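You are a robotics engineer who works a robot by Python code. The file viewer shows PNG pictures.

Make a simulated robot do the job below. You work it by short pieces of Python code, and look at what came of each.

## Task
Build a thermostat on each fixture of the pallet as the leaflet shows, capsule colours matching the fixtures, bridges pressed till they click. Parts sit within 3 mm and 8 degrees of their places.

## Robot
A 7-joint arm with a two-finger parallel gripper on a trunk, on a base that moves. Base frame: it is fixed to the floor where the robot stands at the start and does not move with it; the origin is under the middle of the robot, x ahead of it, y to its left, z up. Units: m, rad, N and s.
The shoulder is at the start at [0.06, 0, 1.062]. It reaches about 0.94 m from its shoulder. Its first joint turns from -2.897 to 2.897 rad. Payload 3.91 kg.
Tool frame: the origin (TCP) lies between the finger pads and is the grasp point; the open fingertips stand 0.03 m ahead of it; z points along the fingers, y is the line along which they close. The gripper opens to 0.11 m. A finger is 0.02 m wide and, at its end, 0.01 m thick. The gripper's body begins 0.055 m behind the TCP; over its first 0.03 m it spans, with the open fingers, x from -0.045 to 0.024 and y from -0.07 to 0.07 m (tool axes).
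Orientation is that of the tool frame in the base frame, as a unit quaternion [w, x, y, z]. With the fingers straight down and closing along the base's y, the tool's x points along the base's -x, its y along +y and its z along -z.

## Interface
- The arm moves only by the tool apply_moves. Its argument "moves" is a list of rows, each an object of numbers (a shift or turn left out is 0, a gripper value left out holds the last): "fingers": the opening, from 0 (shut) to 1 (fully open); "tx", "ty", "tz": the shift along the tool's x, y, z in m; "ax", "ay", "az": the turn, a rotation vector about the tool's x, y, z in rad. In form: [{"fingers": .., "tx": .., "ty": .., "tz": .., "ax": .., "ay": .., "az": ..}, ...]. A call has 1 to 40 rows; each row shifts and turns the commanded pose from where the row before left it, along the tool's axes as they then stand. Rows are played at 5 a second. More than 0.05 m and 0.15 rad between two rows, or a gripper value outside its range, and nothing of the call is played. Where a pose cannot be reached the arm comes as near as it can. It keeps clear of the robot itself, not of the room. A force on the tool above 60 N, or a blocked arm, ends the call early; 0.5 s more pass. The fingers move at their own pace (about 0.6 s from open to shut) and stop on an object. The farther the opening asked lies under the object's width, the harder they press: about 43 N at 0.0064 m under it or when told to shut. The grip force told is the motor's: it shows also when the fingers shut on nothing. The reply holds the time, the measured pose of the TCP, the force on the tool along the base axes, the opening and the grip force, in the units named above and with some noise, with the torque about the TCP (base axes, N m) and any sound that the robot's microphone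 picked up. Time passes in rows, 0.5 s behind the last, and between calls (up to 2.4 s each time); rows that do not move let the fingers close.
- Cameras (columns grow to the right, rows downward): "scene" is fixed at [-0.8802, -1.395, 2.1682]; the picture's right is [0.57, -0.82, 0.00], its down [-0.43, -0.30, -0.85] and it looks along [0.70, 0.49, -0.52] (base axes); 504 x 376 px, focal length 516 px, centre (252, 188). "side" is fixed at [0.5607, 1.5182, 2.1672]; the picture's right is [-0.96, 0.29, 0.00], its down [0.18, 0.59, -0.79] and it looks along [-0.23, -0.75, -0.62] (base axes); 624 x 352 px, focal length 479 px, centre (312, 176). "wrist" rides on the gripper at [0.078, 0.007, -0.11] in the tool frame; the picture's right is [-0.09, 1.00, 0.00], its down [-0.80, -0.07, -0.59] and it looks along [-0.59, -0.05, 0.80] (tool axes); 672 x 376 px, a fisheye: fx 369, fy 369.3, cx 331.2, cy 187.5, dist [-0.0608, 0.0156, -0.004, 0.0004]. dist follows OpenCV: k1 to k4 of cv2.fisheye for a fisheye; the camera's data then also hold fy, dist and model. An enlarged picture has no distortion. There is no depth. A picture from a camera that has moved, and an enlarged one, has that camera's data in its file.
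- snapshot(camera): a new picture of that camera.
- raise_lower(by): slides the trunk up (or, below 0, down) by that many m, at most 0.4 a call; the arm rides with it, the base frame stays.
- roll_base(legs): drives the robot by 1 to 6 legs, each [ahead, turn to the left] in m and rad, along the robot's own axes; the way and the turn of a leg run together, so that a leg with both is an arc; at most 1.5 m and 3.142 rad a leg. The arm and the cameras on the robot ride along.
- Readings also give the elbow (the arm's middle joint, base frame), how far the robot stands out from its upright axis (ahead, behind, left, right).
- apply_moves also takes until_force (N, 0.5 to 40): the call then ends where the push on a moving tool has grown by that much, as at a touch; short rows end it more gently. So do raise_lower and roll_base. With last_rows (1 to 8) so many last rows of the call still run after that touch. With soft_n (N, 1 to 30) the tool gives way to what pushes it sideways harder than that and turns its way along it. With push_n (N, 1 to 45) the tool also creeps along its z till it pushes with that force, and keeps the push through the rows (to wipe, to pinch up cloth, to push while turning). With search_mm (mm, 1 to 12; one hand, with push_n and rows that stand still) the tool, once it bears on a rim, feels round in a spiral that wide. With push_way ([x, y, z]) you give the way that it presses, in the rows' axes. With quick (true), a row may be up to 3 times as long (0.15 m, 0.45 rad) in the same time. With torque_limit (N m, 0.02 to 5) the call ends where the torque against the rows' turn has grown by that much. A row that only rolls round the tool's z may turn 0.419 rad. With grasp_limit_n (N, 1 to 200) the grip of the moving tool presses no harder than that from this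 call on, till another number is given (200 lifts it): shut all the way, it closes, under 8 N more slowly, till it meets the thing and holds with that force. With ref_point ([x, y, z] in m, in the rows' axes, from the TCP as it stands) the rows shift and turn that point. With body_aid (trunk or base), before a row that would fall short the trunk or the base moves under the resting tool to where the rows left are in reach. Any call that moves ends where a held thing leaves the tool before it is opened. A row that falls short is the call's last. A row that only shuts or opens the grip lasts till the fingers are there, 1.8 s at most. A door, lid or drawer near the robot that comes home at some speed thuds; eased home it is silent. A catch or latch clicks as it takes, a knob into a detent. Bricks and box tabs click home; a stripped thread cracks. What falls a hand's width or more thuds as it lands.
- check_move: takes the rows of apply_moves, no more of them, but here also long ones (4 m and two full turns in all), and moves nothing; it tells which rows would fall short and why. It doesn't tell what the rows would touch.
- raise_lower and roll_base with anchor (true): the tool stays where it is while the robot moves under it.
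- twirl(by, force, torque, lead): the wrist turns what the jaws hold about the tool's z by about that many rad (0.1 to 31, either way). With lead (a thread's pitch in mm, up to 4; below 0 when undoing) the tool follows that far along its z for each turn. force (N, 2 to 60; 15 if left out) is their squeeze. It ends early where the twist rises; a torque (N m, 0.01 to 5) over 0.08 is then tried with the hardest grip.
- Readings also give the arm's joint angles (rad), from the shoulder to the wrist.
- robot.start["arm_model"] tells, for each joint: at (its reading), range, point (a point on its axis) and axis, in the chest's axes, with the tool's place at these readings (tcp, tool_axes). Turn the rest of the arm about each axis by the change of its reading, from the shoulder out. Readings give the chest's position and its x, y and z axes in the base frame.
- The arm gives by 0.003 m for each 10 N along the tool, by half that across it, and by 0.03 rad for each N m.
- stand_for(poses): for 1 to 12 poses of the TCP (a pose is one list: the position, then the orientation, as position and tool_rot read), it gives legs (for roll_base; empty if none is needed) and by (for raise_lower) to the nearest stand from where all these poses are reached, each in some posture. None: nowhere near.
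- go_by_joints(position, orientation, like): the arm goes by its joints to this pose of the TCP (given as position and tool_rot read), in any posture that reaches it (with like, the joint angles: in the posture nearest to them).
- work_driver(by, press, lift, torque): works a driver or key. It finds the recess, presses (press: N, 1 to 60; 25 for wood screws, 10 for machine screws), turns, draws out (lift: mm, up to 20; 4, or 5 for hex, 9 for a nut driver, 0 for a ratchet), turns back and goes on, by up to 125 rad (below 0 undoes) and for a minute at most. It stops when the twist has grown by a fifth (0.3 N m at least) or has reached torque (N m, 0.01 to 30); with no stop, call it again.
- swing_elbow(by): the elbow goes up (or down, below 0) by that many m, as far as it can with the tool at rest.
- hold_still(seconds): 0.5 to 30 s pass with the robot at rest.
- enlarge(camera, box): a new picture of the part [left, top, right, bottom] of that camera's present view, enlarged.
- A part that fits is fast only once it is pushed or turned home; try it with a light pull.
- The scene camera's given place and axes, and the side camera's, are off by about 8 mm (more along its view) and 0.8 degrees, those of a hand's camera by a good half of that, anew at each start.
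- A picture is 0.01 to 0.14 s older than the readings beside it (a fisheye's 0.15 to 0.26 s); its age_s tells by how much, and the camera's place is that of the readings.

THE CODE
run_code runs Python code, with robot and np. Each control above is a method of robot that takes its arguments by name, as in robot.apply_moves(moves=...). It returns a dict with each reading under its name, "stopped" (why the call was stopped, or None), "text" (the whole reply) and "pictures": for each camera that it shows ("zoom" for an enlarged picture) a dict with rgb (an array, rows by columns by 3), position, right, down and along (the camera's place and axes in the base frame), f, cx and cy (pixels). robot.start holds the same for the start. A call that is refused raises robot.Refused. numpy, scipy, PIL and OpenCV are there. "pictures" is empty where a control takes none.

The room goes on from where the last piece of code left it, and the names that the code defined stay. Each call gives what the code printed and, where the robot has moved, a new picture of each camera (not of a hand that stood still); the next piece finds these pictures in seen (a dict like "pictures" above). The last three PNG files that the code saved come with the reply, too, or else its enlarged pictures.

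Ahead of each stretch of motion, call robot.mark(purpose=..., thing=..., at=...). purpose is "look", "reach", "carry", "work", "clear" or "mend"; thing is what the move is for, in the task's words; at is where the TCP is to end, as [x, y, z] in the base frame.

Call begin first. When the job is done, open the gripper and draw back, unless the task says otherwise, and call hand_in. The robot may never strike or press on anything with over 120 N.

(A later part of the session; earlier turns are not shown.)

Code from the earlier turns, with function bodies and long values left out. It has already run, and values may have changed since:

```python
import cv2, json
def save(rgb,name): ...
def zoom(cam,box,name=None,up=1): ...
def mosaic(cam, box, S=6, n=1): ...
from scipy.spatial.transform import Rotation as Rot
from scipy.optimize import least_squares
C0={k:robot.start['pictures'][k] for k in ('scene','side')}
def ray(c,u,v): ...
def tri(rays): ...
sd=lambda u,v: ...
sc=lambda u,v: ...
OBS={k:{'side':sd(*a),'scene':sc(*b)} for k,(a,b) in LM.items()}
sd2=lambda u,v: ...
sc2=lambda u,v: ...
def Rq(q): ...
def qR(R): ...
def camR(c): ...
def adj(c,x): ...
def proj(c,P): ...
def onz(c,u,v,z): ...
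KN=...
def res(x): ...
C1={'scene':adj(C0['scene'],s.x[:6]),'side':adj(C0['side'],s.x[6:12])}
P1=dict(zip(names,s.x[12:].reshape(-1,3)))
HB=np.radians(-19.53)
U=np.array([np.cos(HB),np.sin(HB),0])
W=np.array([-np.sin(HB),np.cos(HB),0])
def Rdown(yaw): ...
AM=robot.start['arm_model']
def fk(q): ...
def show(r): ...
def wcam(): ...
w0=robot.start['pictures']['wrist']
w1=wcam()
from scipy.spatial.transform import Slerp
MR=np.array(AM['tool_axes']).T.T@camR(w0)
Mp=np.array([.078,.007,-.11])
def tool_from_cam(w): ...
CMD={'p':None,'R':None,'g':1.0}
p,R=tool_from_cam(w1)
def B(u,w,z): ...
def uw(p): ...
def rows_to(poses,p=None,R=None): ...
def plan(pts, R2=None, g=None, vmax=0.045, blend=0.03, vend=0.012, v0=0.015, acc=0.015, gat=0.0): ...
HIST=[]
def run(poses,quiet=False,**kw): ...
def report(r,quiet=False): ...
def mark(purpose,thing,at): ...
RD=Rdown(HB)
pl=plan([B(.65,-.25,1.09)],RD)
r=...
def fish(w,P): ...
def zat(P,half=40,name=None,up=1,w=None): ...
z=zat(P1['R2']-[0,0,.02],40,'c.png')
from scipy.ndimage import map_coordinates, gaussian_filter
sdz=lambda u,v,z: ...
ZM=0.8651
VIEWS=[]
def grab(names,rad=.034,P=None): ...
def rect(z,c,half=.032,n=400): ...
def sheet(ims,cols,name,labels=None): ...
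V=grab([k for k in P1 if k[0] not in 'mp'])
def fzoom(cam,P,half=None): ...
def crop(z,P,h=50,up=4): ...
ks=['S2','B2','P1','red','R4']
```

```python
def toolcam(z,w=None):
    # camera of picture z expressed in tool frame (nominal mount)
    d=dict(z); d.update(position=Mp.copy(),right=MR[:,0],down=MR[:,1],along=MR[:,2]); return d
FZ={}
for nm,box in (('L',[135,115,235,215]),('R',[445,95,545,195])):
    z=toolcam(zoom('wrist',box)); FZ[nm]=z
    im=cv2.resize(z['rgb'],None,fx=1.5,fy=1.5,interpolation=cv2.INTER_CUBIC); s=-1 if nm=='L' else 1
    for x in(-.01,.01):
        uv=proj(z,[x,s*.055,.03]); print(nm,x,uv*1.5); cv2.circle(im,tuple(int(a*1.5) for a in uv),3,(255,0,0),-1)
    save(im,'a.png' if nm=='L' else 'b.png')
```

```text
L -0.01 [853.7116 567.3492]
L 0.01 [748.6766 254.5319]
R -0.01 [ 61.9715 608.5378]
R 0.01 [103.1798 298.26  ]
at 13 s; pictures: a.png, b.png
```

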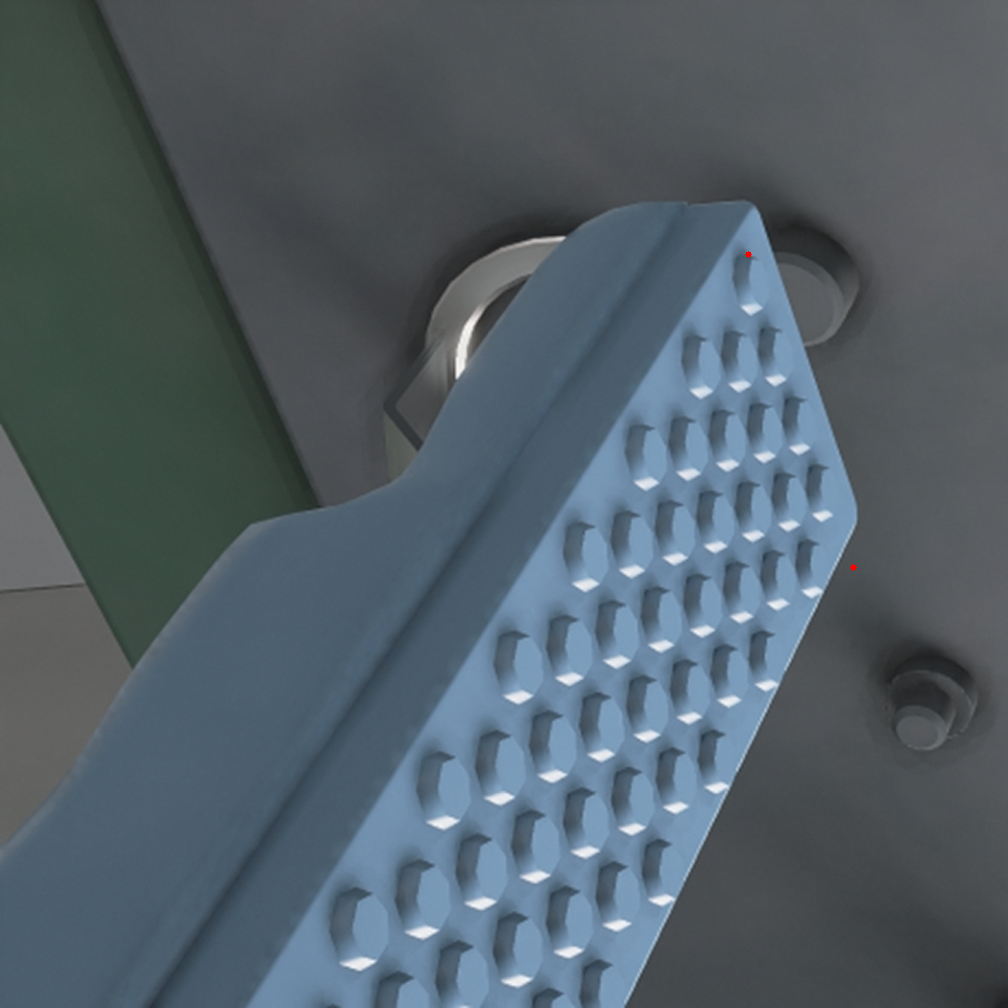

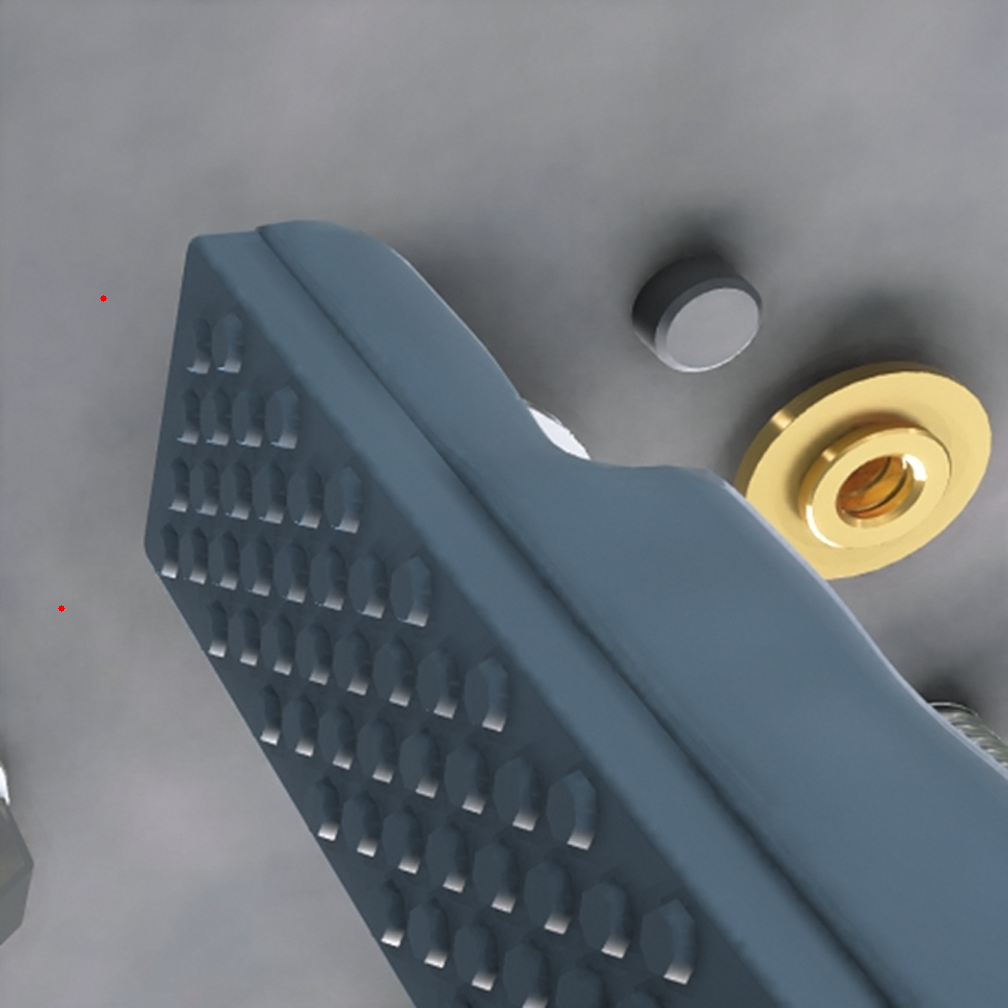

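```python
FING=[('L',(753/1.5,197/1.5),(.01,-1)),('L',(859/1.5,521/1.5),(-.01,-1)),('R',(190/1.5,232/1.5),(.01,1)),('R',(144/1.5,553/1.5),(-.01,1))]
def still(pl,n=2): return pl+[(pl[-1][0],pl[-1][1],None)]*n
r=run(still(plan([B(.773,-.092,.975)],RD,g=.064/.11),3))
V=grab([k for k in P1 if k[0] not in 'mp'])
ks=list(V['z']); print(ks)
sheet([rect(V['z'][k],P1[k]+B(-.004,.007,0),.032,320) for k in ks],5,'a.png',ks)
```

```text
t 15.0 cmd [ 0.773 -0.092  0.975] read-cmd mm [ 1.1 -0.3 -0.4] cam-cmd [1.9 0.  0.2] rot mrad [ 2.6  0.6 -6.4]
   F [-0.3 -0.   1. ] M [-0.01, 0.01, 0.03] w 0.0643 gf 0.0 q [-0.321, 0.586, -0.113, 1.881, 0.105, 0.679, 0.115] stop None ['mean force: [0.55, 0.32, -0.01]', "joints allow a turn about the tool's z of: [3.665, -4.014]"]
['B2', 'S2', 'S3', 'S4', 'P1', 'R2', 'G1', 'G2', 'G3']
at 15 s; pictures: scene, wrist, side, a.png
```

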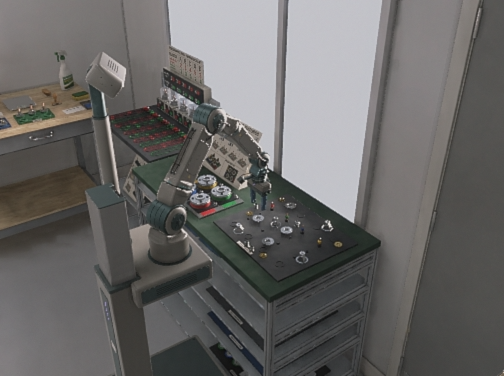

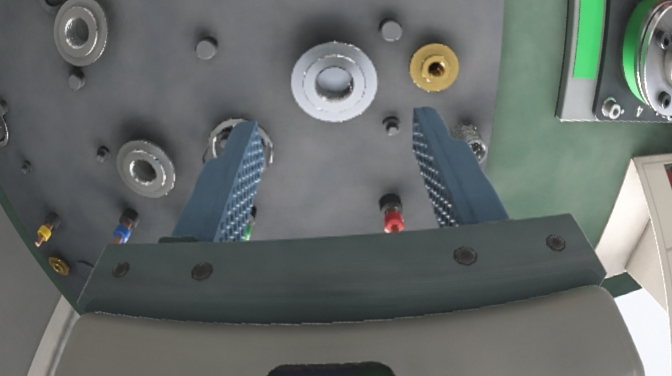

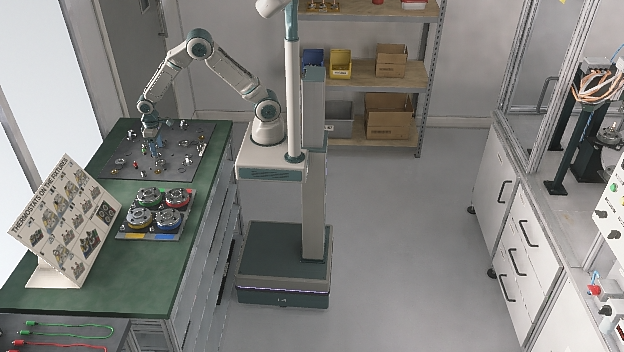

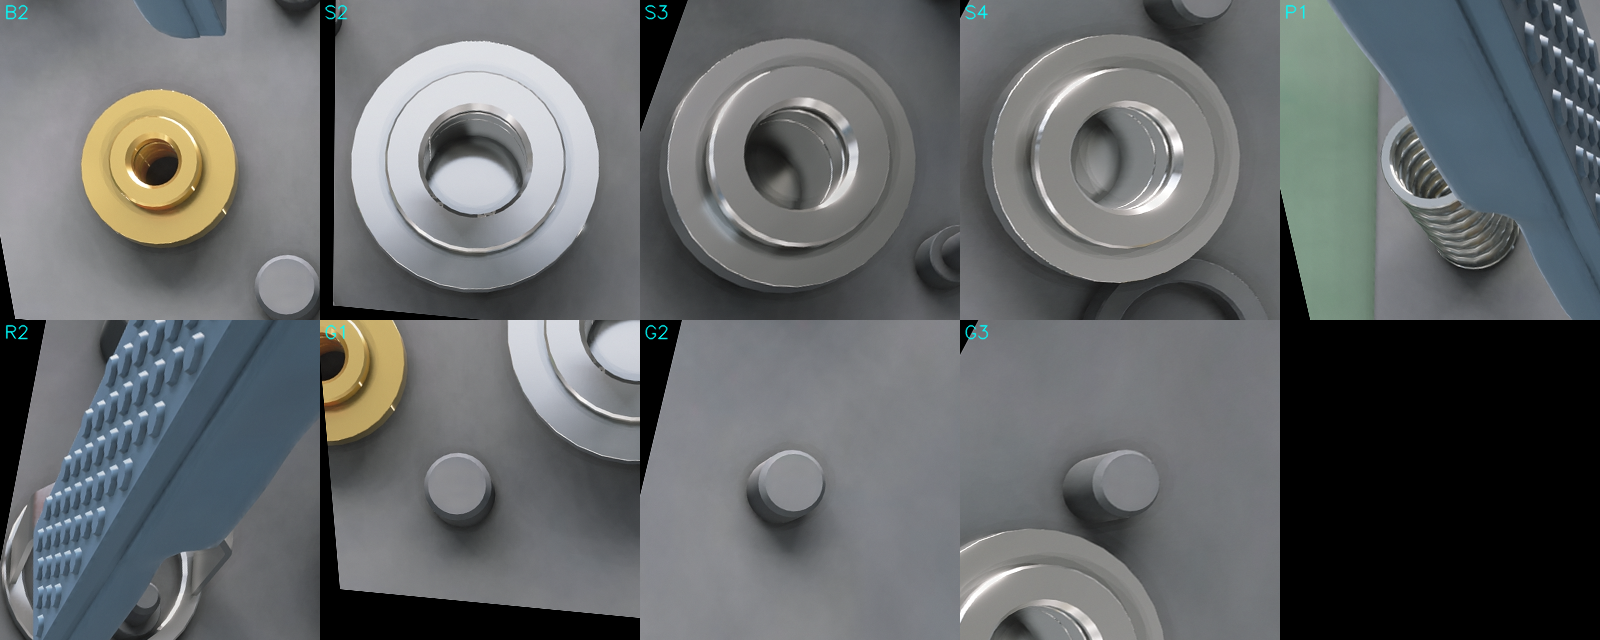

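```python
from scipy.signal import fftconvolve
def findcirc(z,c0,r,search=.010,band=.0006,res_=.0001,arc=None,sig=1.2,fixr=False):
    half=r+search+.002; n=int(2*half/res_); im=rect(z,c0,half,n).astype(np.float32); px=2*half/n
    valid=cv2.erode((im.sum(2)>0).astype(np.uint8),np.ones((9,9),np.uint8))>0
    im=np.sqrt(im+8)
    gx=np.stack([gaussian_filter(im[...,k],sig,order=(0,1)) for k in range(3)],-1)*valid[...,None]; gy=np.stack([gaussian_filter(im[...,k],sig,order=(1,0)) for k in range(3)],-1)*valid[...,None]
    th=np.radians(np.arange(0,360,3.) if arc is None else np.concatenate([np.arange(a,b,3.) for a,b in arc]))  # 0=right(-w), 90=down(-u)
    rp=r/px; cx=cy=(n-1)/2
    if search>0:
        Jxx=(gx*gx).sum(2);Jyy=(gy*gy).sum(2);Jxy=(gx*gy).sum(2); m=Jxx+Jyy; s=1/(m+.08**2*3)
        k=int(rp+3); K=np.zeros((3,2*k+1,2*k+1))
        for t in (np.radians(np.arange(0,360,.5)) if arc is None else np.radians(np.concatenate([np.arange(a,b,.5) for a,b in arc]))):
            i,j=int(round(k+rp*np.sin(t))),int(round(k+rp*np.cos(t))); K[:,i,j]+=[np.cos(t)**2-.5,np.sin(t)**2-.5,2*np.sin(t)*np.cos(t)]
        A=sum(fftconvolve(J*s*np.minimum(1,.5+np.sqrt(m)/1.2),K[i,::-1,::-1],'same') for i,J in enumerate((Jxx,Jyy,Jxy)))
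        yy,xx=np.mgrid[:n,:n]; A[np.hypot(xx-cx,yy-cy)>search/px]=-1e9; cy,cx=np.unravel_index(A.argmax(),A.shape)
    for it,bd in enumerate((band,band*.6,band*.5)):
        t=np.arange(-bd/px,bd/px+.01,.25); X=cx+np.outer(np.cos(th),rp+t); Y=cy+np.outer(np.sin(th),rp+t)
        G=np.sqrt(sum((map_coordinates(gx[...,k],[Y,X],order=1)*np.cos(th)[:,None]+map_coordinates(gy[...,k],[Y,X],order=1)*np.sin(th)[:,None])**2 for k in range(3)))
        j=(G*np.exp(-.5*(t/(bd/px))**2)).argmax(1); i=np.arange(len(th)); ok=(G[i,j]>.05)&(j>0)&(j<len(t)-1); ex,ey=X[i,j][ok],Y[i,j][ok]
        if ok.sum()<8: return None
        f=least_squares(lambda p:np.hypot(ex-p[0],ey-p[1])-(rp if fixr else p[2]),[cx,cy,rp],loss='cauchy',f_scale=.00008/px); cx,cy=f.x[:2]; rp=rp if fixr else f.x[2]
    inl=np.abs(f.fun)*px<.00018
    to3=lambda x,y:np.asarray(c0)-np.multiply.outer((x+.5)*px-half,W)-np.multiply.outer((y+.5)*px-half,U)
    E=to3(ex[inl],ey[inl])
    return dict(c=to3(np.float64(cx),np.float64(cy)),r=rp*px,q=inl.sum()/len(th),E=E,uv=proj(z,E),z=z)
def drawfit(fs,half=None,n=320):
    f=fs[0]; half=half or max(a['r'] for a in fs)*1.35; im=rect(f['z'],f['c'],half,n).copy()
    for a in fs:
        D=a['E']-f['z']['position']; E=f['z']['position']+D*((f['c'][2]-f['z']['position'][2])/D[:,2:3])-f['c']
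        for e in E: cv2.circle(im,(int((-e@W/half+1)*n/2),int((-e@U/half+1)*n/2)),0,(255,0,0),-1)
    return im
SPEC={'S':.0113,'B':.0055,'G':.0056,'D':.0146,'R':.0051,'F':.0168}
FITS=[];ims=[];lab=[]
for vi,ks in ((0,['B2','B3','S3','S4','R1','R2','D1','D2','D3','D4','G1','G2','G3','Fg']),(1,['B2','S2','S3','S4','G1','G2','G3'])):
    for k in ks:
        f=findcirc(VIEWS[vi]['z'][k],P1[k]+(B(-.005,.008,0) if k!='Fg' else B(-.005,.014,0)),SPEC[k[0]],.006)
        print(vi,k,np.round(uw(f['c']-P1[k])*1e3,2),round(f['r']*1e3,2),round(f['q'],2)); FITS.append((vi,k,f)); ims.append(drawfit([f],n=260)); lab.append(f'{vi} {k}')
sheet(ims,6,'a.png',lab)
for nm,box in (('L2',[185,110,285,210]),('R2',[395,95,495,195])):
    z=toolcam(zoom('wrist',box)); FZ[nm]=z
sheet([FZ['L2']['rgb'],FZ['R2']['rgb']],2,'b.png')
```

```text
0 B2 [-5.13 10.43  0.  ] 5.59 0.97
0 B3 [-4.64  6.7   0.  ] 5.62 0.98
0 S3 [-4.74  9.06  0.  ] 11.36 1.0
0 S4 [-4.68  7.91  0.  ] 11.38 0.99
0 R1 [-5.84  8.37  0.  ] 5.34 0.99
0 R2 [-4.7   9.31  0.  ] 5.29 0.98
0 D1 [-6.76 14.1   0.  ] 14.56 0.78
0 D2 [-6.5  13.31  0.  ] 14.76 0.84
0 D3 [-5.65  9.6   0.  ] 14.32 1.0
0 D4 [-4.45  9.5   0.  ] 14.54 0.78
0 G1 [-5.39 13.77  0.  ] 6.13 0.52
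0 G2 [-4.62 12.64  0.  ] 5.67 0.99
0 G3 [-4.65 10.22  0.  ] 5.67 0.98
0 Fg [-5.63 14.4   0.  ] 16.02 0.98
1 B2 [-3.73  8.35  0.  ] 5.38 0.73
1 S2 [-4.06  7.89  0.  ] 11.45 1.0
1 S3 [-2.96  6.71  0.  ] 11.44 0.93
1 S4 [-3.67  5.48  0.  ] 11.35 0.88
1 G1 [-5.12 11.6   0.  ] 5.75 0.99
1 G2 [-4.53  8.2   0.  ] 5.73 0.98
1 G3 [-4.51  4.87  0.  ] 5.72 0.93
at 15 s; pictures: a.png, b.png
```

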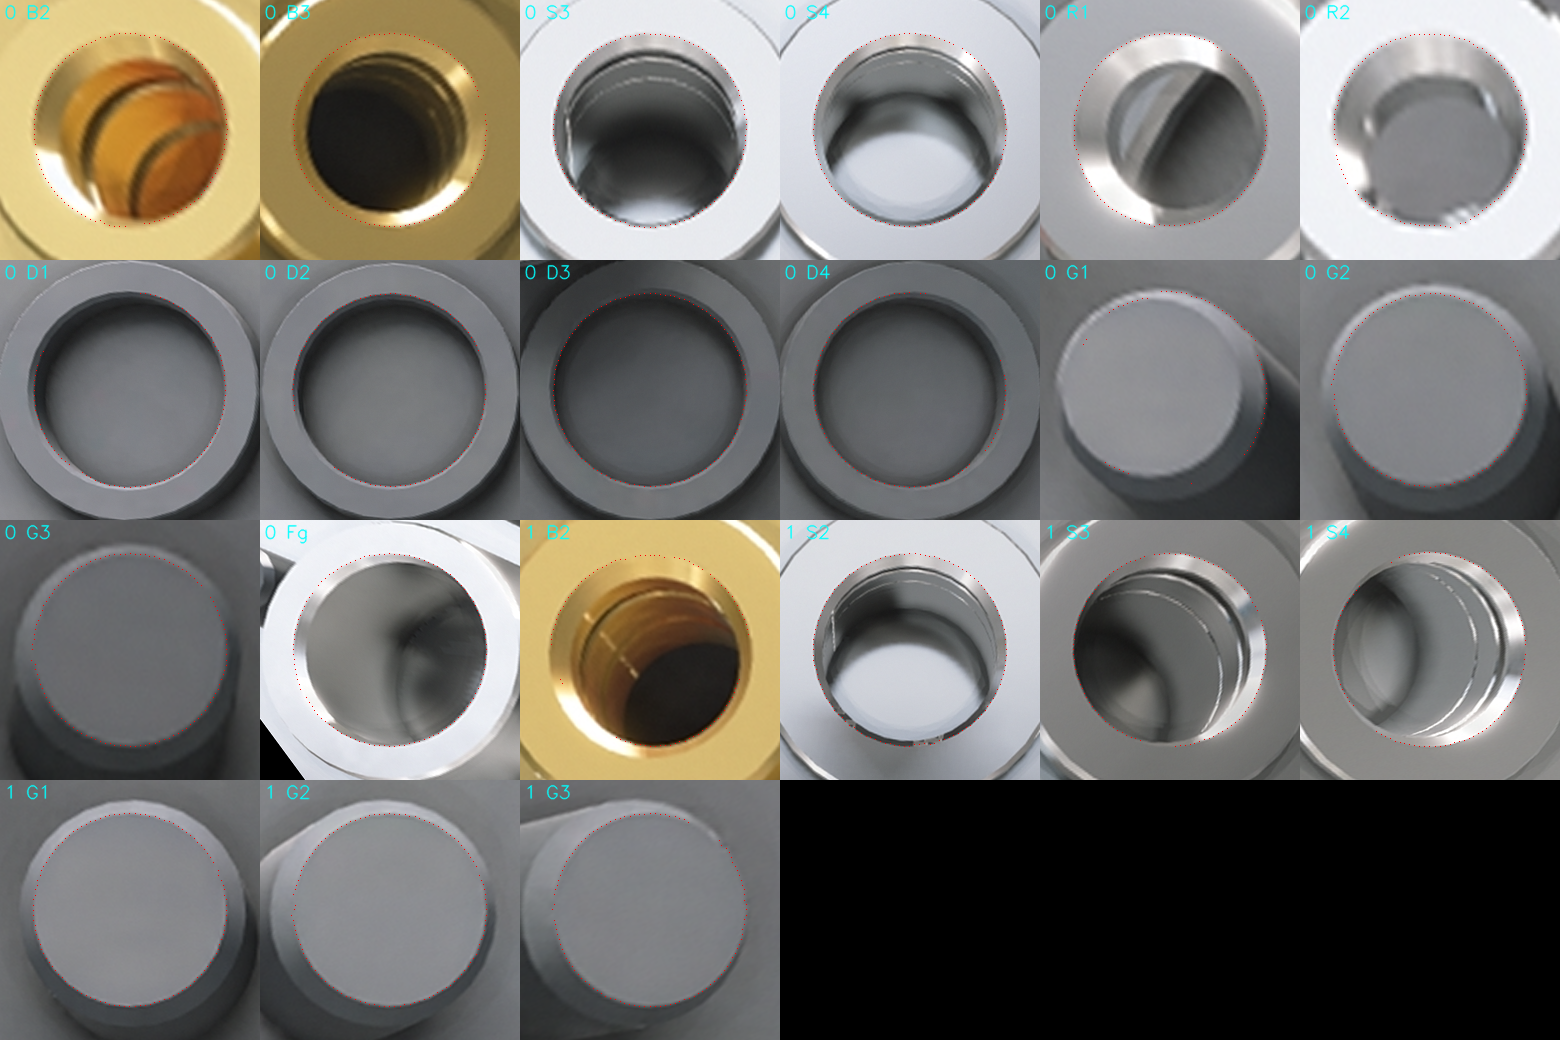

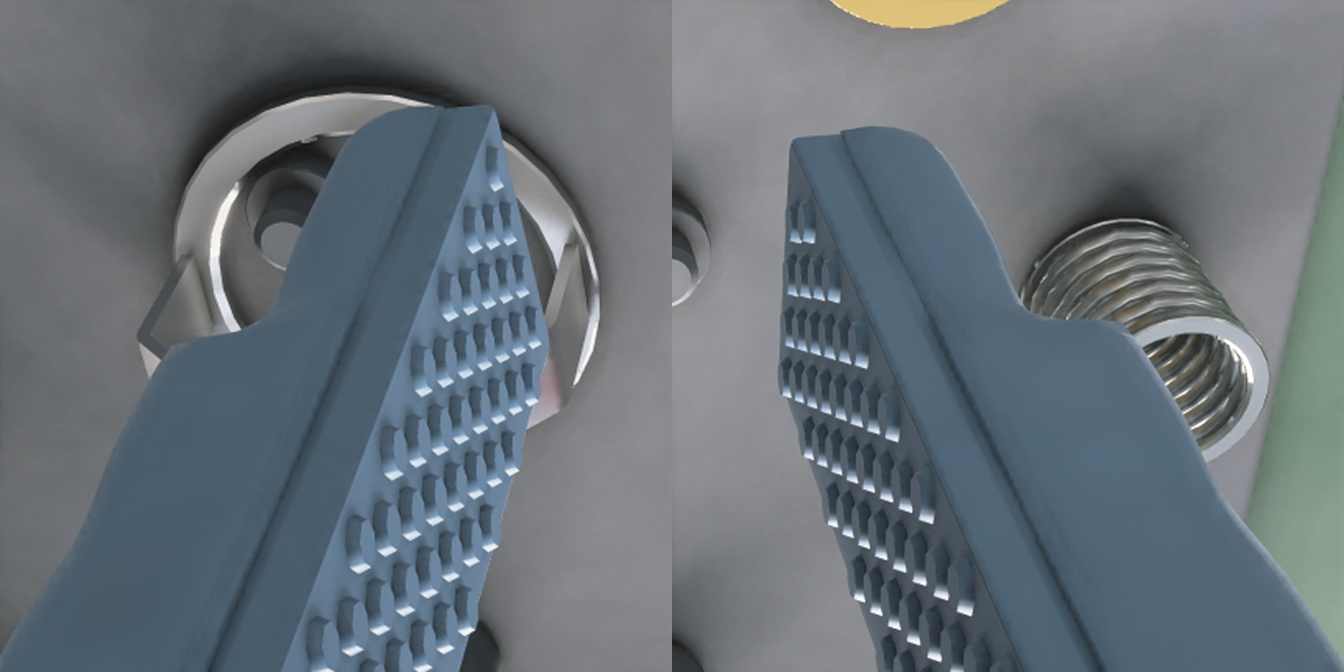

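```python
FING=[(FZ[a],uv,xs,.11) for a,uv,xs in FING]+[(FZ['L2'],(494,101),(.01,-1),.0642),(FZ['L2'],(549,349),(-.01,-1),.0642),(FZ['R2'],(120,135),(.01,1),.0642),(FZ['R2'],(107,386),(-.01,1),.0642)]
def nrm(z,P):  # normalised camera ray of point P in picture z
    d=camR(z).T@(P-z['position']); return d/np.linalg.norm(d)
WO=[]  # wrist observations: view, name, ray in camera frame, r/|dist|
def addobs(vi,k,f,sig=.00008):
    WO.append(dict(v=vi,k=k,d=nrm(f['z'],f['c']),a=f['r']/np.linalg.norm(f['c']-f['z']['position']),sig=sig))
for vi,k,f in FITS:
    if f['q']>.87: addobs(vi,k,f)
def cls(k): return 'C' if k in('red','green','blue','yellow') else (k[0] if k[0] not in 'mp' else k[0])
def BA(sp=.0005,sr=.0007,verbose=True):
    global MR2,Mp2,C2,P2,RAD,VP,PAD
    ks=[k for k in P1 if k in OBS or sum(o['k']==k for o in WO)>=1]; cl=sorted({cls(k) for k in ks}); nv=len(VIEWS)
    T=[tool_from_cam(v['w']) for v in VIEWS]
    def unpack(x):
        i=0
        def take(n):
            nonlocal i; i+=n; return x[i-n:i]
        return take(6),take(3),take(12),take(6*nv).reshape(-1,6),take(2*len(ks)).reshape(-1,2),take(len(cl)),take(len(cl))
    def f(x,det=False):
        m,pad,fc,vp,xy,zz,rad=unpack(x); mp_=Mp+m[:3]; mr=Rot.from_rotvec(m[3:]).as_matrix()@MR
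        P={k:np.r_[xy[i],zz[cl.index(cls(k))]] for i,k in enumerate(ks)}
        r=[m[:3]/.004,m[3:]/.007,(pad-[0,.0005,0])/[.0003,.0007,.0003],fc[:3]/.008,fc[3:6]/.01,fc[6:9]/.008,fc[9:]/.01,(vp/([sp]*3+[sr]*3)).ravel(),(rad-[SPEC.get(c,0) for c in cl])/.002,(zz-[np.mean([P1[k][2] for k in ks if cls(k)==c]) for c in cl])/.03]
        cs={'scene':adj(C0['scene'],fc[:6]),'side':adj(C0['side'],fc[6:])}
        for k in OBS:
            for c in cs: r.append((proj(cs[c],P[k])-OBS[k][c])/.13)
        for c,uv,p in KN: r.append((proj(cs[c],p)-uv)/.5)
        for z,uv,(x_,s),wd in FING:
            d=mr.T@(np.array([x_+np.sign(x_)*pad[0],s*(wd/2+pad[1]),.03+pad[2]])-mp_); r.append((np.array([z['cx']+z['f']*d[0]/d[2],z['cy']+z['f']*d[1]/d[2]])-uv)/2.5)
        cam=[]
        for (p,R),e in zip(T,vp):
            R=Rot.from_rotvec(e[3:]).as_matrix()@R; cam.append((p+e[:3]+R@mp_,R@mr))
        wr=[]
        for o in WO:
            c,R=cam[o['v']]; d=R@o['d']; X=P[o['k']]; t=(X[2]-c[2])/d[2]; e=(c+t*d-X)[:2]
            wr.append(np.r_[e/o['sig'],(o['a']*t-rad[cl.index(cls(o['k']))])/.00005])
        if det: return P,cs,mp_,mr,dict(zip(cl,rad)),vp,pad,np.array(wr),m
        return np.concatenate(r+wr)
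    x0=np.r_[np.zeros(9),s.x[:12],np.zeros(6*nv),np.concatenate([P1[k][:2] for k in ks]),[np.mean([P1[k][2] for k in ks if cls(k)==c]) for c in cl],[SPEC.get(c,0) for c in cl]]
    so=least_squares(f,x0,x_scale=.001,max_nfev=30); so=least_squares(f,so.x,loss='soft_l1',x_scale=.001,max_nfev=30)
    P2,C2,Mp2,MR2,RAD,VP,PAD,wr,m=f(so.x,True)
    sdv=np.sqrt(np.diag(np.linalg.pinv(so.jac.T@so.jac)))
    if verbose:
        print('rms',np.sqrt(np.mean(so.fun**2)),'mount mm/mrad',m*1e3,'+-',sdv[:6]*1e3,'pad',PAD*1e3); print('view err',np.round(VP*1e3,2)); print({c:round(v*1e3,2) for c,v in RAD.items()})
        print('bad',[(o['v'],o['k'],np.round(e,1)) for o,e in zip(WO,wr) if np.abs(e).max()>2])
    return so
so=BA()
for k in P2: print(k,uw(P2[k]),np.round(uw(P2[k]-P1[k])*1e3,1))
```

```text
Traceback (most recent call last):
  File "code17", line 47, in <module>
    so=BA()
  File "code17", line 39, in BA
    x0=np.r_[np.zeros(9),s.x[:12],np.zeros(6*nv),np.concatenate([P1[k][:2] for k in ks]),[np.mean([P1[k][2] for k in ks if cls(k)==c]) for c in cl],[SPEC.get(c,0) for c in cl]]
                         ^^^
AttributeError: 'int' object has no attribute 'x'
at 15 s; pictures: none, as the robot has not moved
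```

```python
class _S: x=np.array([0.0025,-0.0069,0.0052,-0.0001,-0.0064,-0.0036,0.0015,-0.0056,-0.008,-0.0021,0.0016,-0.0016])
s=_S
so=BA()
for k in P2: print(k,uw(P2[k]),np.round(uw(P2[k]-P1[k])*1e3,1))
```

```text
rms 0.4301137410904525 mount mm/mrad [-4.0585 -1.8842  2.3667  4.3787 -2.6979  3.6214] +- [0.457  0.3079 0.7625 1.5776 1.8882 1.5424] pad [ 0.0045  0.6963 -0.0065]
view err [[ 0.32 -0.08  0.41 -0.26 -0.31 -0.21]
 [-0.32 -0.03 -0.45  0.18  0.29  0.16]]
{'B': np.float64(5.57), 'C': np.float64(-0.0), 'D': np.float64(14.35), 'F': np.float64(15.82), 'G': np.float64(5.58), 'P': np.float64(-0.0), 'R': np.float64(5.28), 'S': np.float64(11.31), 'm': np.float64(-0.0), 'p': np.float64(0.0)}
bad []
m++ [1.0286 0.0114 0.8652] [-1.   6.2  0.1]
m-+ [0.6088 0.0198 0.8652] [-0.9  4.1  0.2]
m-- [ 0.5989 -0.459   0.8652] [0.2 3.1 0.1]
red [ 0.8771 -0.0595  0.9081] [-0.6  5.3 -0. ]
green [ 0.8749 -0.17    0.9081] [-0.4  5.1 -0. ]
blue [ 0.8724 -0.2801  0.9081] [-0.1  4.9 -0.1]
yellow [ 0.8699 -0.3901  0.9081] [0.1 4.7 0. ]
B1 [ 0.9625 -0.0211  0.879 ] [-0.8  6.   0.3]
B2 [ 0.7714 -0.0312  0.879 ] [-0.5  4.7  0.1]
B3 [ 0.6402 -0.3111  0.879 ] [0.1 3.5 0. ]
B4 [ 0.9364 -0.432   0.879 ] [0.1 5.  0.1]
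S1 [ 0.9578 -0.0926  0.8847] [-0.6  5.7 -0. ]
S2 [ 0.775  -0.0926  0.8847] [-0.8  4.8  0. ]
S3 [ 0.8202 -0.2356  0.8847] [-0.4  4.8 -0. ]
S4 [ 0.7073 -0.2529  0.8847] [-0.1  4.2 -0.1]
P1 [ 0.824  -0.0062  0.8914] [-0.8  5.1  0.1]
P2 [ 0.8887 -0.2225  0.8914] [-0.3  5.1  0. ]
P3 [ 0.6264 -0.2131  0.8914] [-0.3  3.5  0.2]
P4 [ 0.6252 -0.2513  0.8914] [-0.2  3.5  0. ]
R1 [ 0.6585 -0.1086  0.9026] [-0.7  3.8 -0.1]
R2 [ 0.8203 -0.1615  0.9026] [-0.5  4.7 -0. ]
R3 [ 0.984  -0.3116  0.9026] [-0.1  5.4 -0.1]
R4 [ 0.7539 -0.417   0.9026] [0.1 4.  0.1]
Fb [0.6285 0.2893 0.917 ] [-1.5  4.8  0.3]
Fy [0.7427 0.29   0.917 ] [-1.5  5.4  0.3]
Fg [0.7427 0.1614 0.917 ] [-1.   5.3  0.3]
Fr [0.6288 0.1615 0.917 ] [-1.2  4.5  0.4]
p-+ [0.5723 0.3743 0.8679] [-1.8  4.7  0.2]
p-- [0.5731 0.0745 0.8679] [-1.   4.   0.3]
p+- [0.8142 0.0759 0.8679] [-1.   5.3  0.1]
D3 [ 0.6687 -0.2759  0.8657] [-0.2  5.8 -2.4]
G1 [ 0.747  -0.0572  0.8757] [-2.2  7.5  3.6]
G2 [ 0.7446 -0.1671  0.8757] [-1.8  7.4  3.6]
G3 [ 0.7422 -0.277   0.8757] [-2.   6.7  3.6]
at 15 s; pictures: none, as the robot has not moved
```

```python
def cal(z,e=None):
    # picture z with calibrated camera pose
    p,R=tool_from_cam(z)
    if e is not None: R=Rot.from_rotvec(e[3:]).as_matrix()@R; p=p+e[:3]
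    Rc=R@MR2; d=dict(z); d.update(position=p+R@Mp2,right=Rc[:,0],down=Rc[:,1],along=Rc[:,2]); return d
def vz(vi,k): return cal(VIEWS[vi]['z'][k],VP[vi])
def profile(zs,rmax,z0,z1,step=.0001):
    rs=np.arange(.002,rmax,step); hs=np.arange(z1,z0,-step); th=np.radians(np.arange(0,360,6.)); M=np.zeros((len(hs),len(rs)))
    for z,c in zs:
        im=np.sqrt(z['rgb'].astype(np.float32).mean(2)+8); gx=gaussian_filter(im,1,order=(0,1)); gy=gaussian_filter(im,1,order=(1,0))
        e=np.stack([np.cos(th),np.sin(th),0*th],1); tg=np.stack([-np.sin(th),np.cos(th),0*th],1)
        for i,h in enumerate(hs):
            P=np.r_[c[:2],c[2]+h]+rs[:,None,None]*e; uv=proj(z,P)-.5; t=proj(z,P+tg*1e-4)-.5-uv; t/=np.linalg.norm(t,axis=2,keepdims=True)
            a=map_coordinates(gx,[uv[...,1],uv[...,0]],order=1); b=map_coordinates(gy,[uv[...,1],uv[...,0]],order=1)
            gn=np.abs(a*t[...,1]-b*t[...,0]); gt=np.abs(a*t[...,0]+b*t[...,1]); g=np.maximum(gn-2*gt,0); M[i]+=(g/(g+.12)).mean(1)
    M/=len(zs); im=cv2.applyColorMap((M/M.max()*255).astype(np.uint8),cv2.COLORMAP_INFERNO)[...,::-1]; im=cv2.resize(im,None,fx=3,fy=3,interpolation=cv2.INTER_CUBIC).copy()
    from scipy.ndimage import maximum_filter
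    pk=np.argwhere((M==maximum_filter(M,9))&(M>M.max()*.5)); print(sorted([(round(rs[j]*1e3,1),round(hs[i]*1e3,1),round(M[i,j],2)) for i,j in pk],key=lambda a:-a[2])[:14])
    for r_ in np.arange(.005,rmax,.005): cv2.putText(im,'|%d'%round(r_*1e3),(int((r_-.002)/step*3),12),0,.4,(0,255,0))
    for h in np.arange(np.ceil(z0/.005)*.005,z1,.005): cv2.putText(im,'_%d'%round(h*1e3),(0,int((z1-h)/step*3)),0,.4,(0,255,0))
    return im
np.set_printoptions(legacy='1.25')
a=profile([(vz(v,k),P2[k]) for v,k in((0,'S3'),(0,'S4'),(1,'S2'),(1,'S3'),(1,'S4'))],.027,-.021,.002)
b=profile([(vz(v,k),P2[k]) for v,k in((0,'B2'),(0,'B3'),(1,'B2'))],.018,-.015,.002)
sheet([a,b],2,'a.png')
# screws from the stored fixed-camera mosaics
for nm,(a_,b_) in dict(s1=((786,362),(305,296)),s2=((636,391),(396,238)),s3=((646,487),(290,196)),s4=((800,455),(198,256))).items():
    p,e=tri([(C2['side']['position'],ray(C2['side'],*sd2(*a_))),(C2['scene']['position'],ray(C2['scene'],*sc2(*b_)))]); d=uw(p-P2['Fb']); print(nm,d*1e3,np.degrees(np.arctan2(d[1],d[0])),e)
```

```text
[(24.9, -2.8, 0.84), (11.4, -0.0, 0.75), (18.0, -0.6, 0.72), (10.4, -1.2, 0.71), (17.4, -0.1, 0.7), (18.2, -2.2, 0.53)]
[(4.7, -1.2, 0.69), (15.5, -3.9, 0.62), (4.4, -2.6, 0.6), (9.0, -0.7, 0.58), (5.6, 0.2, 0.56), (9.9, -4.6, 0.45), (3.4, -6.1, 0.42), (3.8, -5.5, 0.4), (10.6, -3.1, 0.39), (8.6, -7.2, 0.39), (16.1, -5.9, 0.36)]
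s1 [-13.9614 -30.2223  -3.1799] -114.79488253001236 [0.0003997619641242431, 0.00039976196412431966]
s2 [ 30.3969 -14.3009  -3.2499] -25.19565098402997 [0.00037471733800990164, 0.00037471733801002535]
s3 [14.0781 30.3959 -2.5568] 65.14836743993145 [0.0001685290821932987, 0.00016852908219339862]
s4 [-30.6574  13.5038  -2.8246] 156.22773647593098 [0.0005785307833493183, 0.0005785307833493793]
at 15 s; pictures: a.png
```

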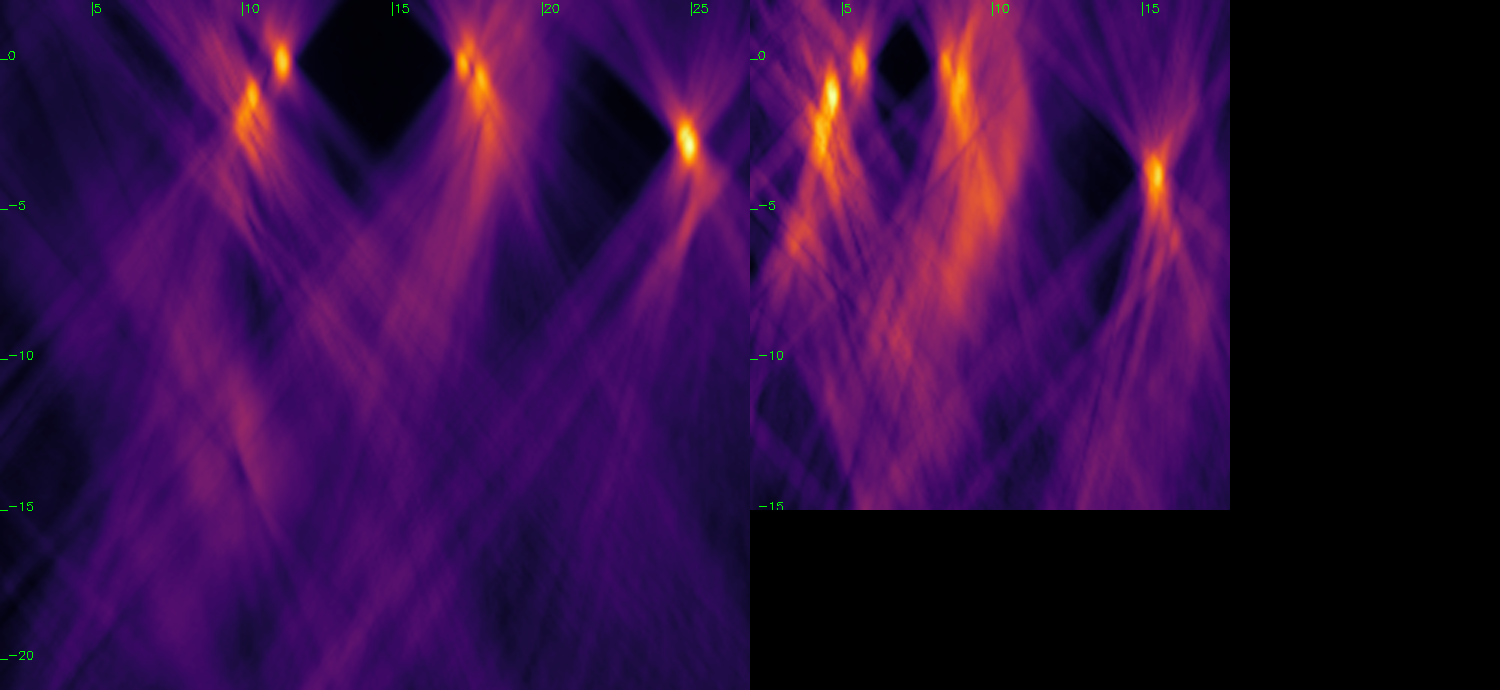

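```python
def now():
    return tool_from_cam(wcam())
def aim(p,R):
    # commanded pose that should give the true pose p,R, from the present offset
    pn,Rn=now(); return p-(pn-CMD['p']), (CMD['R']@Rn.T)@R
def look(P,r,search=.004,rad=None,**kw):
    w=wcam(); d=np.linalg.norm(P-w['position']); z=cal(zat(P,max(30,369*(rad or (r+search+.008))/d),w=cal(w)|{'dist':w['dist']}))
    return findcirc(z,P,r,search,**kw)
def intool(P):
    p,R=now(); return R.T@(P-p)
f=look(P2['S2'],.0114); print(uw(f['c']),f['r'],f['q'])
tg=np.r_[f['c'][:2],P2['S2'][2]-.0095+.03]
p,R=aim(tg,RD)
mark('reach','seat for the blue fixture',tg)
r=run(still(plan([p+[0,0,.035],p],R,vend=.006),3))
f=look(P2['S2'],.0114,rad=.04); print(uw(f['c']),f['r'],f['q'],intool(f['c'])*1e3)
save(f['z']['rgb'],'a.png')
p,R=now()
sheet([crop(fzoom2(c,P2['S2']),P2['S2'],60,4) for c in ('scene','side')],2,'b.png') if 'fzoom2' in globals() else None
C1=C2
sheet([crop(fzoom(c,P2['S2']),P2['S2'],70,4) for c in ('scene','side')],2,'b.png')
```

```text
[ 0.7755 -0.0925  0.8847] 0.011352319368075915 1.0
t 16.5 cmd [ 0.7736 -0.0925  0.9049] read-cmd mm [ 2.  -2.9 -0.1] cam-cmd [ 2.  -1.3 -1.2] rot mrad [ 6.3 -0.6 -2.3]
   F [ 0.7 -0.1 -0.1] M [0.02, 0.01, -0.02] w 0.0643 gf 0.0 q [-0.297, 0.726, -0.087, 1.887, 0.12, 0.532, 0.089] stop None ['mean force: [0.14, 0.41, -0.04]', "joints allow a turn about the tool's z of: [3.665, -4.014]"]
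[ 0.7739 -0.0915  0.8847] 0.01118362517101034 0.925 [ 1.651   2.2528 19.0189]
at 17 s; pictures: scene, wrist, side, a.png, b.png
```

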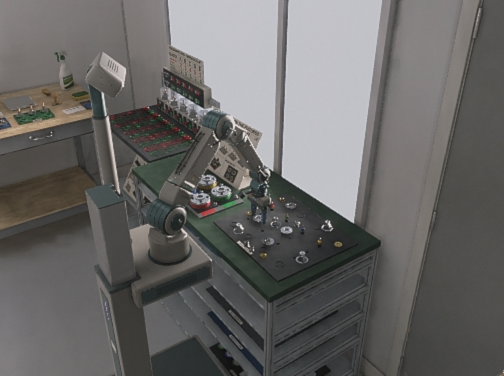

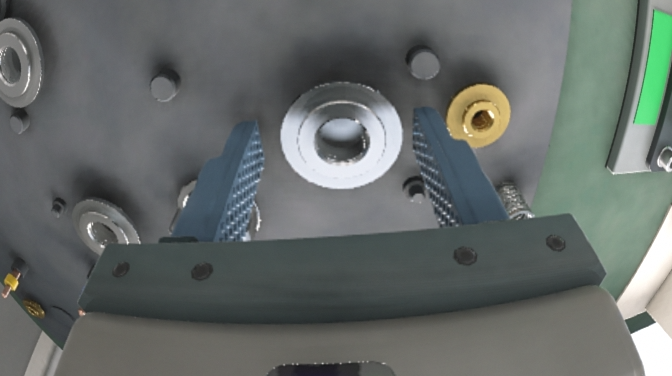

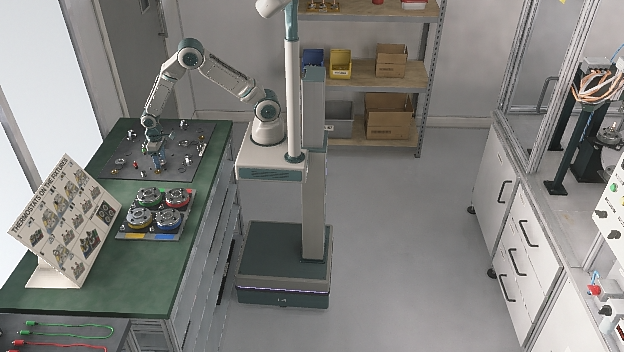

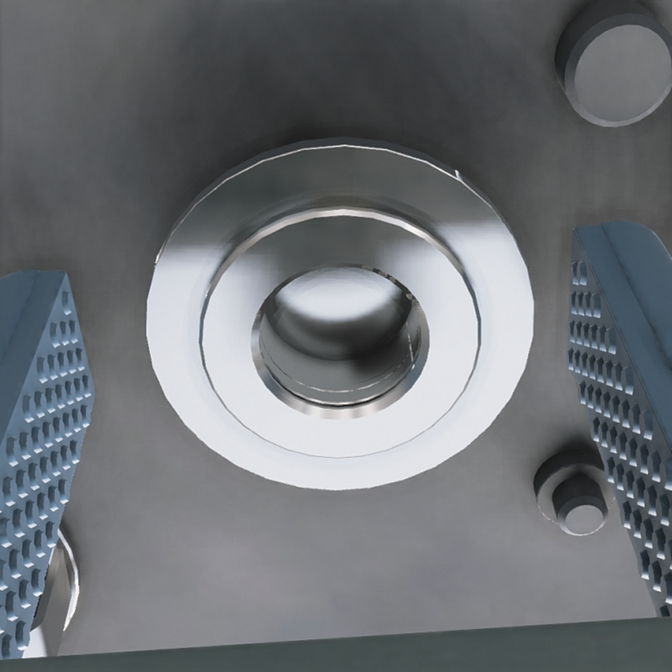

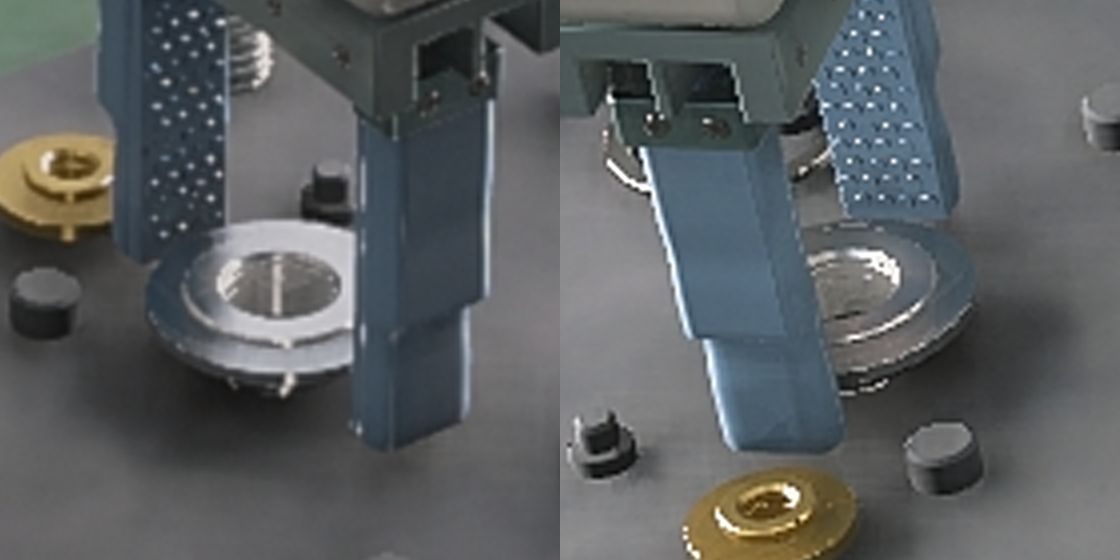

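```python
V=grab(['S2','B2','G1','G2','S4'],rad=.036,P=P2|{k:P2[k] for k in P2})
CIR={'S':[(.0114,0),(.0249,-.0028)],'B':[(.0056,0),(.0155,-.0039)],'G':[(.0056,0)],'D':[(.01435,0)],'R':[(.0053,0)],'F':[(.0158,0)]}
WO=[];ims=[];lab=[]
def addfits(vi,ks,search=.003,qmin=.8,draw=True):
    for k in ks:
        z=cal(VIEWS[vi]['z'][k],VP[vi] if vi<len(VP) else None); c=P2.get(k,P1[k]).copy(); fs=[]
        for j,(r_,dz) in list(enumerate(CIR[cls(k)]))[::-1]:
            f=findcirc(z,np.r_[c[:2],c[2]+dz],r_,search if not fs else 0,band=.0005 if not fs else .0004)
            if f is None: continue
            if not fs: c[:2]=f['c'][:2]
            fs.append(f)
            if f['q']>qmin: WO.append(dict(v=vi,k=k,j=j,d=nrm(z,f['c']),a=f['r']/np.linalg.norm(f['c']-z['position']),sig=.00008))
        if draw and fs: ims.append(drawfit(fs,n=260)); lab.append(f'{vi} {k} '+' '.join('%.2f'%f['q'] for f in fs))
addfits(0,['B3','S3','S4','R1','R2','D3','G2','G3','Fg']); addfits(1,['B2','S2','S3','S4','G1','G2','G3']); addfits(2,['S2','B2','G1','G2'])
sheet(ims,6,'a.png',lab)
def BA(sp=.0009,sr=.001,verbose=True):
    global MR2,Mp2,C2,C1,P2,VP,PAD,CIR
    ks=[k for k in P1 if k in OBS or sum(o['k']==k for o in WO)>=1]; cl=sorted({cls(k) for k in ks}); nv=len(VIEWS)
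    ci=sorted({(cls(o['k']),o['j']) for o in WO}); ci0=np.array([CIR[c][j] for c,j in ci],float)
    T=[tool_from_cam(v['w']) for v in VIEWS]; Tp=np.array([t[0] for t in T]); TR=np.array([t[1] for t in T])
    kc=np.array([cl.index(cls(k)) for k in ks]); ok_=np.array([ks.index(o['k']) for o in WO]); ov=np.array([o['v'] for o in WO]); oc=np.array([ci.index((cls(o['k']),o['j'])) for o in WO])
    od=np.array([o['d'] for o in WO]); oa=np.array([o['a'] for o in WO]); os_=np.array([o['sig'] for o in WO]); fi=[ks.index(k) for k in OBS]; fo={c:np.array([OBS[k][c] for k in OBS]) for c in('scene','side')}
    z0=np.array([np.mean([P2.get(k,P1[k])[2] for k in ks if cls(k)==c]) for c in cl]); csig=np.array([[.002,.002 if j else 1e-6] for c,j in ci])
    rp=np.array([v['pos'] for v in VIEWS])
    cut=np.cumsum([6,3,12,6*nv,2*len(ks),len(cl)])
    def f(x,det=False):
        m,pad,fc,vp,xy,zz,cc=np.split(x,cut); vp=vp.reshape(-1,6); cc=cc.reshape(-1,2); mp_=Mp+m[:3]; mr=Rot.from_rotvec(m[3:]).as_matrix()@MR
        P=np.c_[xy.reshape(-1,2),zz[kc]]
        r=[m[:3]/.004,m[3:]/.007,(pad-[0,.0005,0])/[.0003,.0007,.0003],fc[:3]/.008,fc[3:6]/.01,fc[6:9]/.008,fc[9:]/.01,(vp/([sp]*3+[sr]*3)).ravel(),((cc-ci0)/csig).ravel(),(zz-z0)/.03,((Tp+vp[:,:3]-rp)/sp).ravel()]
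        cs={'scene':adj(C0['scene'],fc[:6]),'side':adj(C0['side'],fc[6:])}
        for c in cs: r.append(((proj(cs[c],P[fi])-fo[c])/.13).ravel())
        for c,uv,p in KN: r.append((proj(cs[c],p)-uv)/.5)
        for z,uv,(x_,s_),wd in FING:
            d=mr.T@(np.array([x_+np.sign(x_)*pad[0],s_*(wd/2+pad[1]),.03+pad[2]])-mp_); r.append((np.array([z['cx']+z['f']*d[0]/d[2],z['cy']+z['f']*d[1]/d[2]])-uv)/2.5)
        R=Rot.from_rotvec(vp[:,3:]).as_matrix()@TR; c=(Tp+vp[:,:3]+R@mp_)[ov]; d=np.einsum('nij,nj->ni',(R@mr)[ov],od); X=P[ok_]
        t=(X[:,2]+cc[oc,1]-c[:,2])/d[:,2]; wr=np.c_[(c+t[:,None]*d-X)[:,:2]/os_[:,None],(oa*t-cc[oc,0])/.00004]
        if det: return dict(zip(ks,P)),cs,mp_,mr,cc,vp,pad,wr,m
        return np.concatenate(r+[wr.ravel()])
    x0=np.r_[Mp2-Mp,Rot.from_matrix(MR2@MR.T).as_rotvec(),PAD,_S.x,np.r_[VP,np.zeros((nv-len(VP),6))].ravel(),np.concatenate([P2.get(k,P1[k])[:2] for k in ks]),z0,ci0.ravel()]
    so=least_squares(f,x0,x_scale=.001,max_nfev=12); so=least_squares(f,so.x,loss='soft_l1',x_scale=.001,max_nfev=20); _S.x=so.x[9:21]
    P,C2,Mp2,MR2,cc,VP,PAD,wr,m=f(so.x,True); P2.update(P); C1=C2
    for (c,j),v in zip(ci,cc): CIR[c][j]=(v[0],v[1] if j else 0)
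    sdv=np.sqrt(np.diag(np.linalg.pinv(so.jac.T@so.jac)))
    if verbose:
        print('rms',np.sqrt(np.mean(so.fun**2)),'mount mm/mrad',m*1e3,'+-',sdv[:6]*1e3,'pad',PAD*1e3); print('view err',[np.round(np.r_[uw(v[:3]),uw(v[3:])]*1e3,1) for v in VP]); print({c:np.round(np.array(v)*1e3,2).tolist() for c,v in CIR.items()})
        print('bad',[(o['v'],o['k'],o['j'],np.round(e,1)) for o,e in zip(WO,wr) if np.abs(e).max()>2])
    return so
so=BA()
print(uw(P2['S2']),uw(P2['Fb']))
ch=np.array(r['chest axes']).T; CH=np.mean([[0.1589,-0.2538,1.1329],[0.1582,-0.2547,1.1336],r['chest position']],0); print(r['chest position'])
for h in HIST: p,R=fk(h['q']); print(np.round(uw(ch@p+CH-h['cmd'])*1e3,1),np.round(uw(Rot.from_matrix(ch@R@h['cmdR'].T).as_rotvec())*1e3,1),np.round(uw(Rot.from_matrix(Rq(h['rot'])@h['cmdR'].T).as_rotvec())*1e3,1))
```

```text
rms 0.44654128072209237 mount mm/mrad [-4.2024 -2.0136  2.1177  3.599  -1.2435  3.3913] +- [0.4375 0.2955 0.7427 1.4775 1.6166 1.5698] pad [ 0.0022  0.7304 -0.03  ]
view err [array([ 0.3,  0.1,  0.2, -0.8, -0.6, -0.3]), array([-0.5, -0. , -0.6,  0.7,  0.4,  0.6]), array([-0.1, -1. ,  1. , -0.1,  0.1, -0.4])]
{'S': [[11.34, 0.0], [24.94, -2.71]], 'B': [[5.59, 0.0], [15.5, -3.61]], 'G': [[5.58, 0.0]], 'D': [[14.36, 0.0]], 'R': [[5.28, 0.0]], 'F': [[15.77, 0.0]]}
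bad []
[ 0.7747 -0.0924  0.8843] [0.6281 0.2894 0.9168]
[0.1583, -0.2546, 1.1336]
[ 0.5 -0.4  1.9] [ 2.9  1.2 -5.7] [ 3.6  2.6 -6.9]
[ 0.  -0.3  1.3] [ 2.8  1.2 -5.7] [ 3.9  0.7 -6.9]
[ 0.  -0.3  1.3] [ 2.8  1.2 -5.7] [ 3.9  0.7 -6.9]
[ 1.6 -0.5  0.7] [ 3.6 -0.6 -6. ] [ 3.9  0.7 -6.9]
[ 1.6 -1.8  0.4] [ 5.9 -0.5 -3. ] [ 6.9 -0.7 -5.1]
at 17 s; pictures: a.png
```

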